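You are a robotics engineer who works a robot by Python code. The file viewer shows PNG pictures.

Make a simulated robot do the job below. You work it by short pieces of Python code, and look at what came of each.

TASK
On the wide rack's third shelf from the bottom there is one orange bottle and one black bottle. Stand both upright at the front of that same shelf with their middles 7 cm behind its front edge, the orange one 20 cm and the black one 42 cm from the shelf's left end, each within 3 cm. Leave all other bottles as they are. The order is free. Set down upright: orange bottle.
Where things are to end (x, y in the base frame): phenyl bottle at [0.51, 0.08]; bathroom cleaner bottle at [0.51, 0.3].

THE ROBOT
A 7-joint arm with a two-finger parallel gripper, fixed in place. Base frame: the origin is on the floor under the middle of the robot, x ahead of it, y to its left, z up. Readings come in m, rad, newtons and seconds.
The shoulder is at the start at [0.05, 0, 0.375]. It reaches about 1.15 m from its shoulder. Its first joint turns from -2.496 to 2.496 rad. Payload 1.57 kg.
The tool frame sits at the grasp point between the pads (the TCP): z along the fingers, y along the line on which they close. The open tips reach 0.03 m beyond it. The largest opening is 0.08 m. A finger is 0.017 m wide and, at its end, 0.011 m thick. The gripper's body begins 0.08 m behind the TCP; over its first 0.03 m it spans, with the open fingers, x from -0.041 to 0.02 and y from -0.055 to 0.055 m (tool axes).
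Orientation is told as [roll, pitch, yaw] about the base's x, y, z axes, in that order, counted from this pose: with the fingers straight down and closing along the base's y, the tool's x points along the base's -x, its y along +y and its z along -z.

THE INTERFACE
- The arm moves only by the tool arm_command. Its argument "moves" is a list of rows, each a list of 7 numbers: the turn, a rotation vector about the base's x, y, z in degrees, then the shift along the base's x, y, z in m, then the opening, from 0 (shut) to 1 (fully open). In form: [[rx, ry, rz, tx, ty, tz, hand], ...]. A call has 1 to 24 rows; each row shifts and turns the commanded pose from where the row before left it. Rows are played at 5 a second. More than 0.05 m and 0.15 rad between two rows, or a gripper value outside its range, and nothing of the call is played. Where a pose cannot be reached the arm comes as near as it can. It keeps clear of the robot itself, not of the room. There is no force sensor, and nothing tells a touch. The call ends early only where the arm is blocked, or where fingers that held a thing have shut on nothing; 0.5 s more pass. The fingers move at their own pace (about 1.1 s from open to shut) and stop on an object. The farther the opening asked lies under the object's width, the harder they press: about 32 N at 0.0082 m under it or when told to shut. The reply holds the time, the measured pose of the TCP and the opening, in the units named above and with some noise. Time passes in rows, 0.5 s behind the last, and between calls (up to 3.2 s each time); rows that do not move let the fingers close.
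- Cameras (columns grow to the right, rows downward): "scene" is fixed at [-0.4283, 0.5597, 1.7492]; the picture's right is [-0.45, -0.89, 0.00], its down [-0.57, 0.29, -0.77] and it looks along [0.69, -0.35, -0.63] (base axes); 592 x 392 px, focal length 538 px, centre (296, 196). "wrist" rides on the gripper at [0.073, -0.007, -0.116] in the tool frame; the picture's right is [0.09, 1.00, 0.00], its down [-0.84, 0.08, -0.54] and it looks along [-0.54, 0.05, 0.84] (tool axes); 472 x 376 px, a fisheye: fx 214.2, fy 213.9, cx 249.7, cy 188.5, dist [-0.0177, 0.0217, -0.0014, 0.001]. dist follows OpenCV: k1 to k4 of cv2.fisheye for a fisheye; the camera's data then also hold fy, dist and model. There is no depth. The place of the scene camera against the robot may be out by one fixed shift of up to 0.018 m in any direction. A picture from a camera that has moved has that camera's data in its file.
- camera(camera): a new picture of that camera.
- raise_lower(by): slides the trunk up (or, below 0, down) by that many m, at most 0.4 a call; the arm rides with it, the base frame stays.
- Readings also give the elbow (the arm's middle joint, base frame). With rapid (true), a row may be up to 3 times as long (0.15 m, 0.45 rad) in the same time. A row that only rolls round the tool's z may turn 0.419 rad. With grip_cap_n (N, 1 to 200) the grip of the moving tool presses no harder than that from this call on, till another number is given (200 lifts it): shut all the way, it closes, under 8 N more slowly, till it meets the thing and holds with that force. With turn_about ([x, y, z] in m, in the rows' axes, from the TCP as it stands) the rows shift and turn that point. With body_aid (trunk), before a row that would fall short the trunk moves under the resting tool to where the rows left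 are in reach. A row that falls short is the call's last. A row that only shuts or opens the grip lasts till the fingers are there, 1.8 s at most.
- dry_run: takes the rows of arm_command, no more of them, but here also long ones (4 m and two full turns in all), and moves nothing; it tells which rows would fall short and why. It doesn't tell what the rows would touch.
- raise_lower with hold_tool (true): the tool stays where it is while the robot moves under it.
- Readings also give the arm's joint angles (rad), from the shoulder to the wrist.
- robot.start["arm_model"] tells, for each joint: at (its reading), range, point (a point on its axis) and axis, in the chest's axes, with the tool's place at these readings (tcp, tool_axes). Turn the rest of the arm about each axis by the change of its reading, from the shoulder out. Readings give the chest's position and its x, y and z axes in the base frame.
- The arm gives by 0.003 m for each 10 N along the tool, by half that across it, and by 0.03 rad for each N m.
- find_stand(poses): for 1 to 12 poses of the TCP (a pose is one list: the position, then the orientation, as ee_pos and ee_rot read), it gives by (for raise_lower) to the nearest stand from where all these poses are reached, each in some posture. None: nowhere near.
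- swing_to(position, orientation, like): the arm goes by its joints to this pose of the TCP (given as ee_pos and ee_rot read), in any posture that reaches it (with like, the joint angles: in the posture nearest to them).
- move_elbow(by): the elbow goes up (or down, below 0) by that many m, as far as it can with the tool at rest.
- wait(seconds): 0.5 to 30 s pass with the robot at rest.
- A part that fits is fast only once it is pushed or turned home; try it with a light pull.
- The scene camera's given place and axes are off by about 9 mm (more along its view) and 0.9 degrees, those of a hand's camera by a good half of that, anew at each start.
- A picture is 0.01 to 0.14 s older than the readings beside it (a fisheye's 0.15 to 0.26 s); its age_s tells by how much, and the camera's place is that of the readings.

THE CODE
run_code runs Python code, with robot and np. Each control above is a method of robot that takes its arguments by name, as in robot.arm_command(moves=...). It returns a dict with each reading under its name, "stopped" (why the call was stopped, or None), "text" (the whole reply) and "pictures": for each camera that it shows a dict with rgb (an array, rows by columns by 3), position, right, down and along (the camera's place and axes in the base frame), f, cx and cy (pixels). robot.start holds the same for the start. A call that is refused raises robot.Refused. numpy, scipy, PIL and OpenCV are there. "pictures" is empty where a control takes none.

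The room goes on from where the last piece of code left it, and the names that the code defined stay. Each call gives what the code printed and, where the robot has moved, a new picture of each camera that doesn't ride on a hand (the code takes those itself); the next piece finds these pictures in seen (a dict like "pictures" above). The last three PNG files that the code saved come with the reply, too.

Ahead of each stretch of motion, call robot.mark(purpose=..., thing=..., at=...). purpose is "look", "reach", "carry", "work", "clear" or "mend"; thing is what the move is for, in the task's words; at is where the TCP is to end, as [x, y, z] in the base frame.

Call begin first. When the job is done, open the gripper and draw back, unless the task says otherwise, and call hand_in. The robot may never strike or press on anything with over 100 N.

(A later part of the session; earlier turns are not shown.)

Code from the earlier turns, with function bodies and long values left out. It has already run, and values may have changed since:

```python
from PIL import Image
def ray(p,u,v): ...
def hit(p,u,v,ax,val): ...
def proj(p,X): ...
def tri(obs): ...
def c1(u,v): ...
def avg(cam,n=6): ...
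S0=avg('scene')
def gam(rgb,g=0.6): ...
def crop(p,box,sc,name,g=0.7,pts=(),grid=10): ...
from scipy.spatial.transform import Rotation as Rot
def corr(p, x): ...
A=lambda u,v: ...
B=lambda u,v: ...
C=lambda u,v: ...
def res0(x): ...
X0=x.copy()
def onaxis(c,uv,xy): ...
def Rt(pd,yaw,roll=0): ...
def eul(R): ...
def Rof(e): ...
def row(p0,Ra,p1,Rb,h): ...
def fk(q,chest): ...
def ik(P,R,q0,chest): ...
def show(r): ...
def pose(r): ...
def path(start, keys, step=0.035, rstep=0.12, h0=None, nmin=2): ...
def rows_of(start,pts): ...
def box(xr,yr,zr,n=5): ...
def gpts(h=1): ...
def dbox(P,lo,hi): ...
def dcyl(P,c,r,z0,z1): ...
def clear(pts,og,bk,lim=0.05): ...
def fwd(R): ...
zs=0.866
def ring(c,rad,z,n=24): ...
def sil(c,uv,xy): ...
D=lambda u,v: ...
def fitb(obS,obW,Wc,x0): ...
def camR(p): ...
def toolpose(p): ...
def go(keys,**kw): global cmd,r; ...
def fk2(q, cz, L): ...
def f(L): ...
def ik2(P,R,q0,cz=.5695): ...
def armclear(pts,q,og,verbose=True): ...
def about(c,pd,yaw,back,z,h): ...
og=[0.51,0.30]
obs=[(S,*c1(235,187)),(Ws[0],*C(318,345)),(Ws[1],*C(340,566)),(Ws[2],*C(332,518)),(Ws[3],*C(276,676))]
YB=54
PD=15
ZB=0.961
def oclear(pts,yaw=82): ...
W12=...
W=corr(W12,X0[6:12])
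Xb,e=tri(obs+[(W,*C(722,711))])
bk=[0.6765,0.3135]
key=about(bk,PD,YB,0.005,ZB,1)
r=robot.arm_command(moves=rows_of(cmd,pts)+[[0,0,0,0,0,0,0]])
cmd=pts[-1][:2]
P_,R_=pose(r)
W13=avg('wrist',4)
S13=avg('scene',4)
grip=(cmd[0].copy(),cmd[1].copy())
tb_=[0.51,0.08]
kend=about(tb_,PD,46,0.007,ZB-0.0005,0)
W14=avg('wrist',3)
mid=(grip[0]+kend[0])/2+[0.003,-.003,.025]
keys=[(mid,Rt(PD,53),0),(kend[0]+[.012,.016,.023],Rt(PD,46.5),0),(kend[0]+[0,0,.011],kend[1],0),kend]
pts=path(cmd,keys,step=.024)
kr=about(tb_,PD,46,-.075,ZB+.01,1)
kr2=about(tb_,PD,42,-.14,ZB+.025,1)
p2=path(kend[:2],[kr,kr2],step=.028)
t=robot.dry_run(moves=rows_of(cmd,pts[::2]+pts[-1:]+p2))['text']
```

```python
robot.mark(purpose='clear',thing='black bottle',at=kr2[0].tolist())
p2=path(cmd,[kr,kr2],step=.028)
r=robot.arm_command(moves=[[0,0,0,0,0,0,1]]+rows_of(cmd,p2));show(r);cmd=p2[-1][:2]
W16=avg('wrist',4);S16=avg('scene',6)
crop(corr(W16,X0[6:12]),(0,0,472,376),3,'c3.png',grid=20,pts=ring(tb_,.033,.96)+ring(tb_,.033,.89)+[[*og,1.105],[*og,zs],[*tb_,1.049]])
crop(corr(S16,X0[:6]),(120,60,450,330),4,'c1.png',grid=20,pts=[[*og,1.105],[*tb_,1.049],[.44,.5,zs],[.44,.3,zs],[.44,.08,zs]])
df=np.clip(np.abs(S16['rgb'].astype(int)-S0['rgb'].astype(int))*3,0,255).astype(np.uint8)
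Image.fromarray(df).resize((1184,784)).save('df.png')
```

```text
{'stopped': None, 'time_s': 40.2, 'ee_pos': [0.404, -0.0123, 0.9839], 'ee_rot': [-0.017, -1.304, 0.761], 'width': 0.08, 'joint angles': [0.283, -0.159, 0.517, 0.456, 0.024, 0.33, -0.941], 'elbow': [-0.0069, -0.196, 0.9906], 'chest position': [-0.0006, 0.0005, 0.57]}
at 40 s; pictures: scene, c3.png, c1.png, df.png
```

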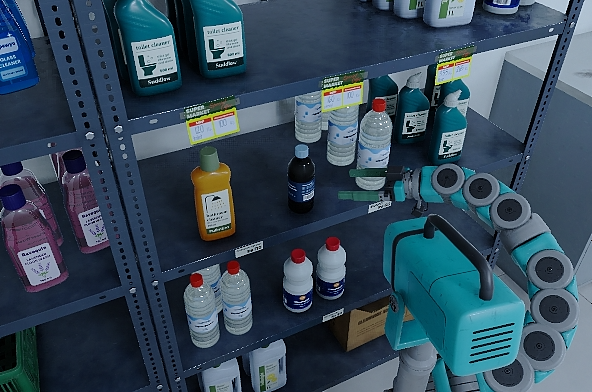

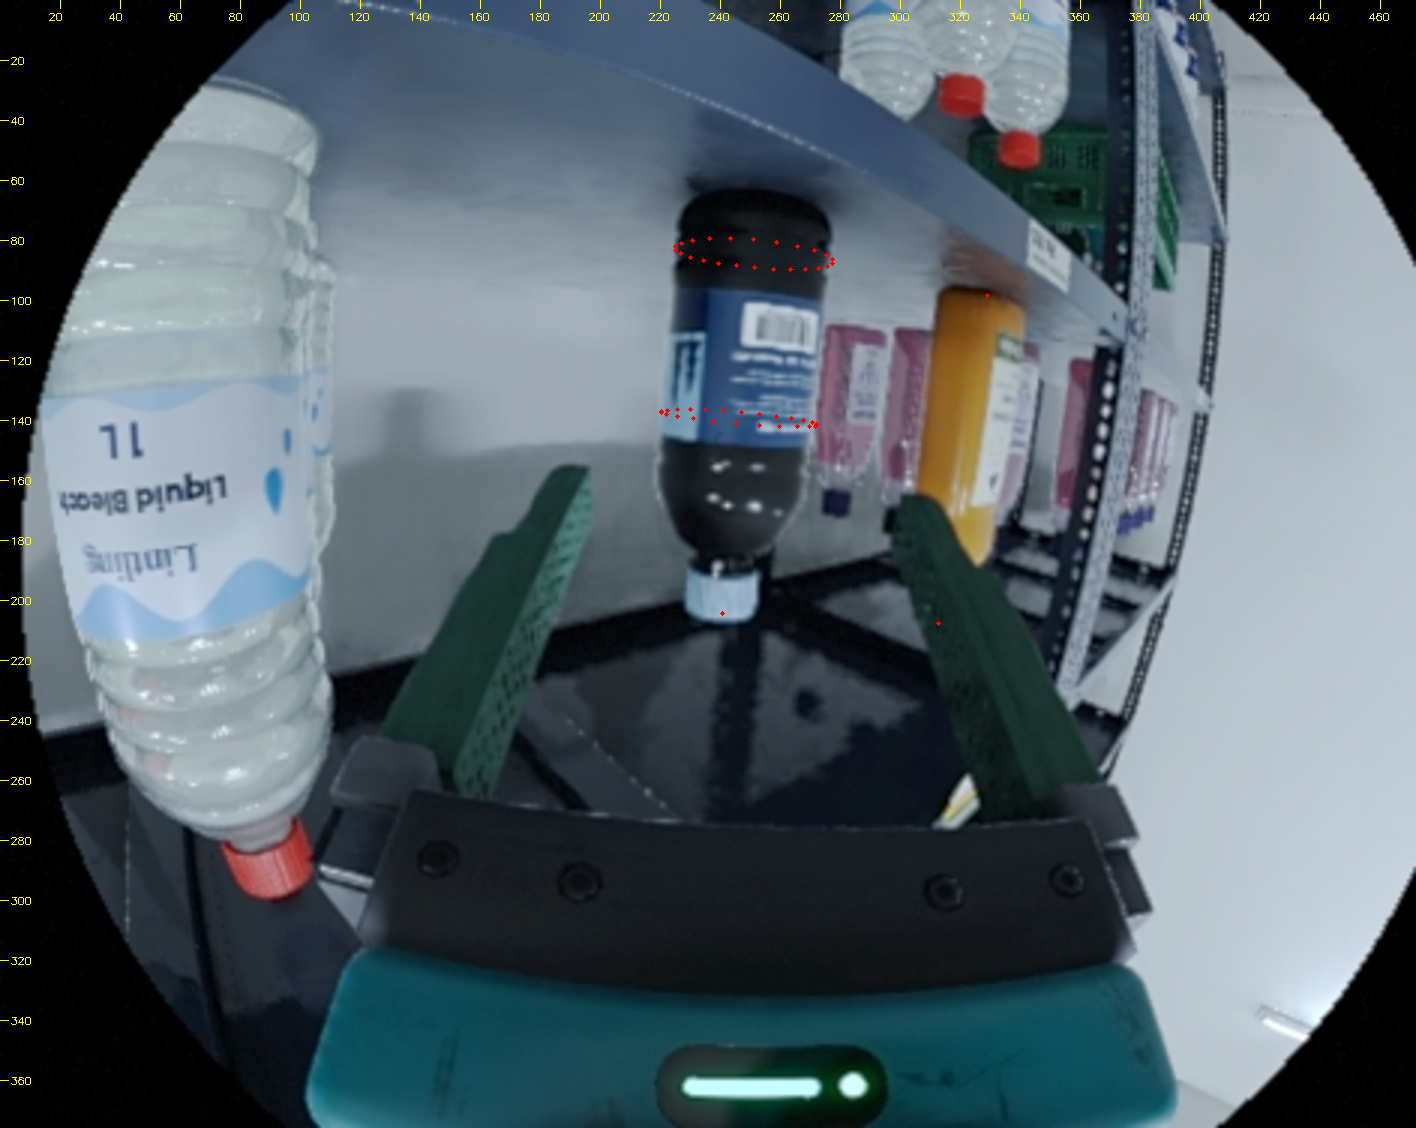

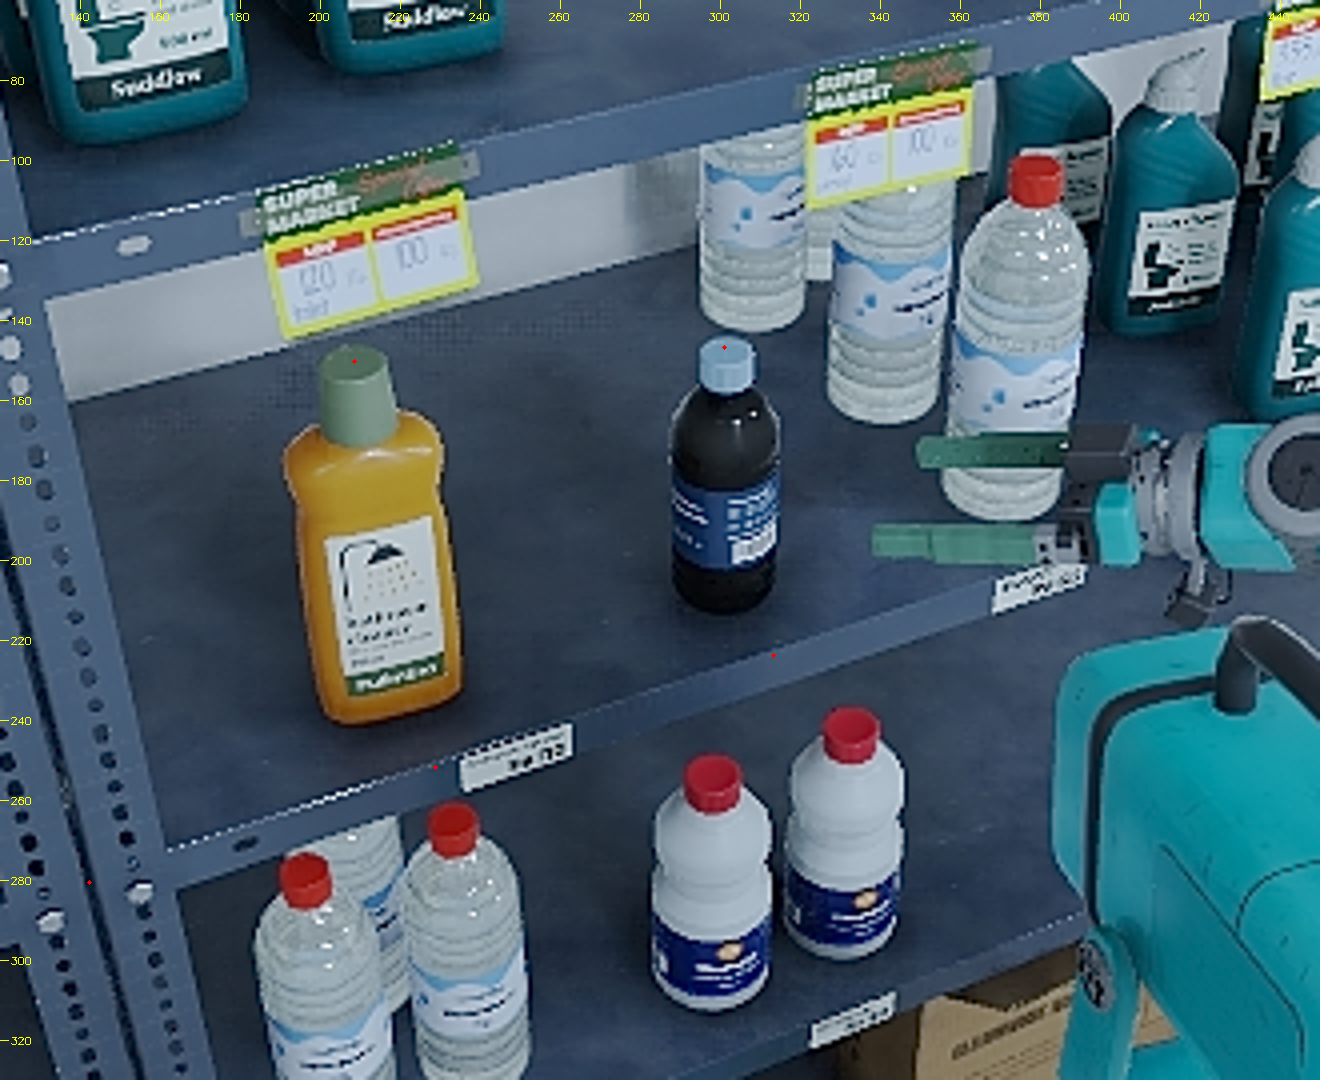

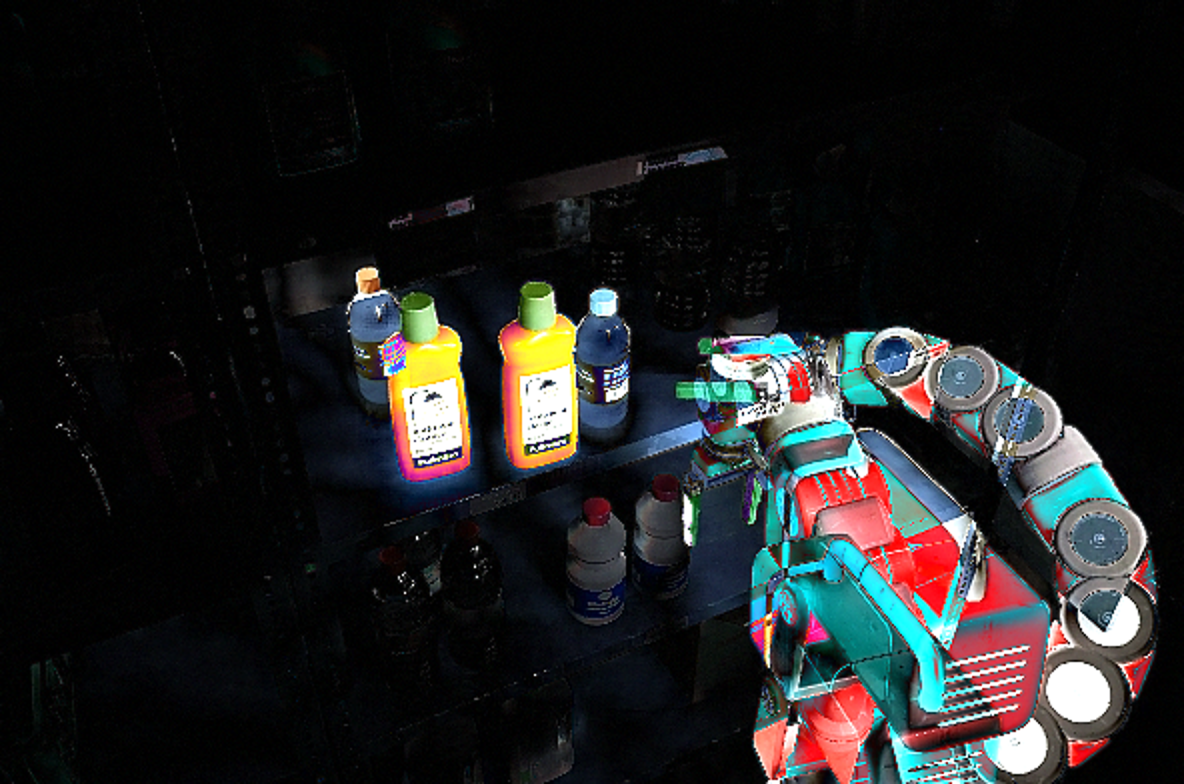

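Request:
hand_in()

```text
Handed in.
```

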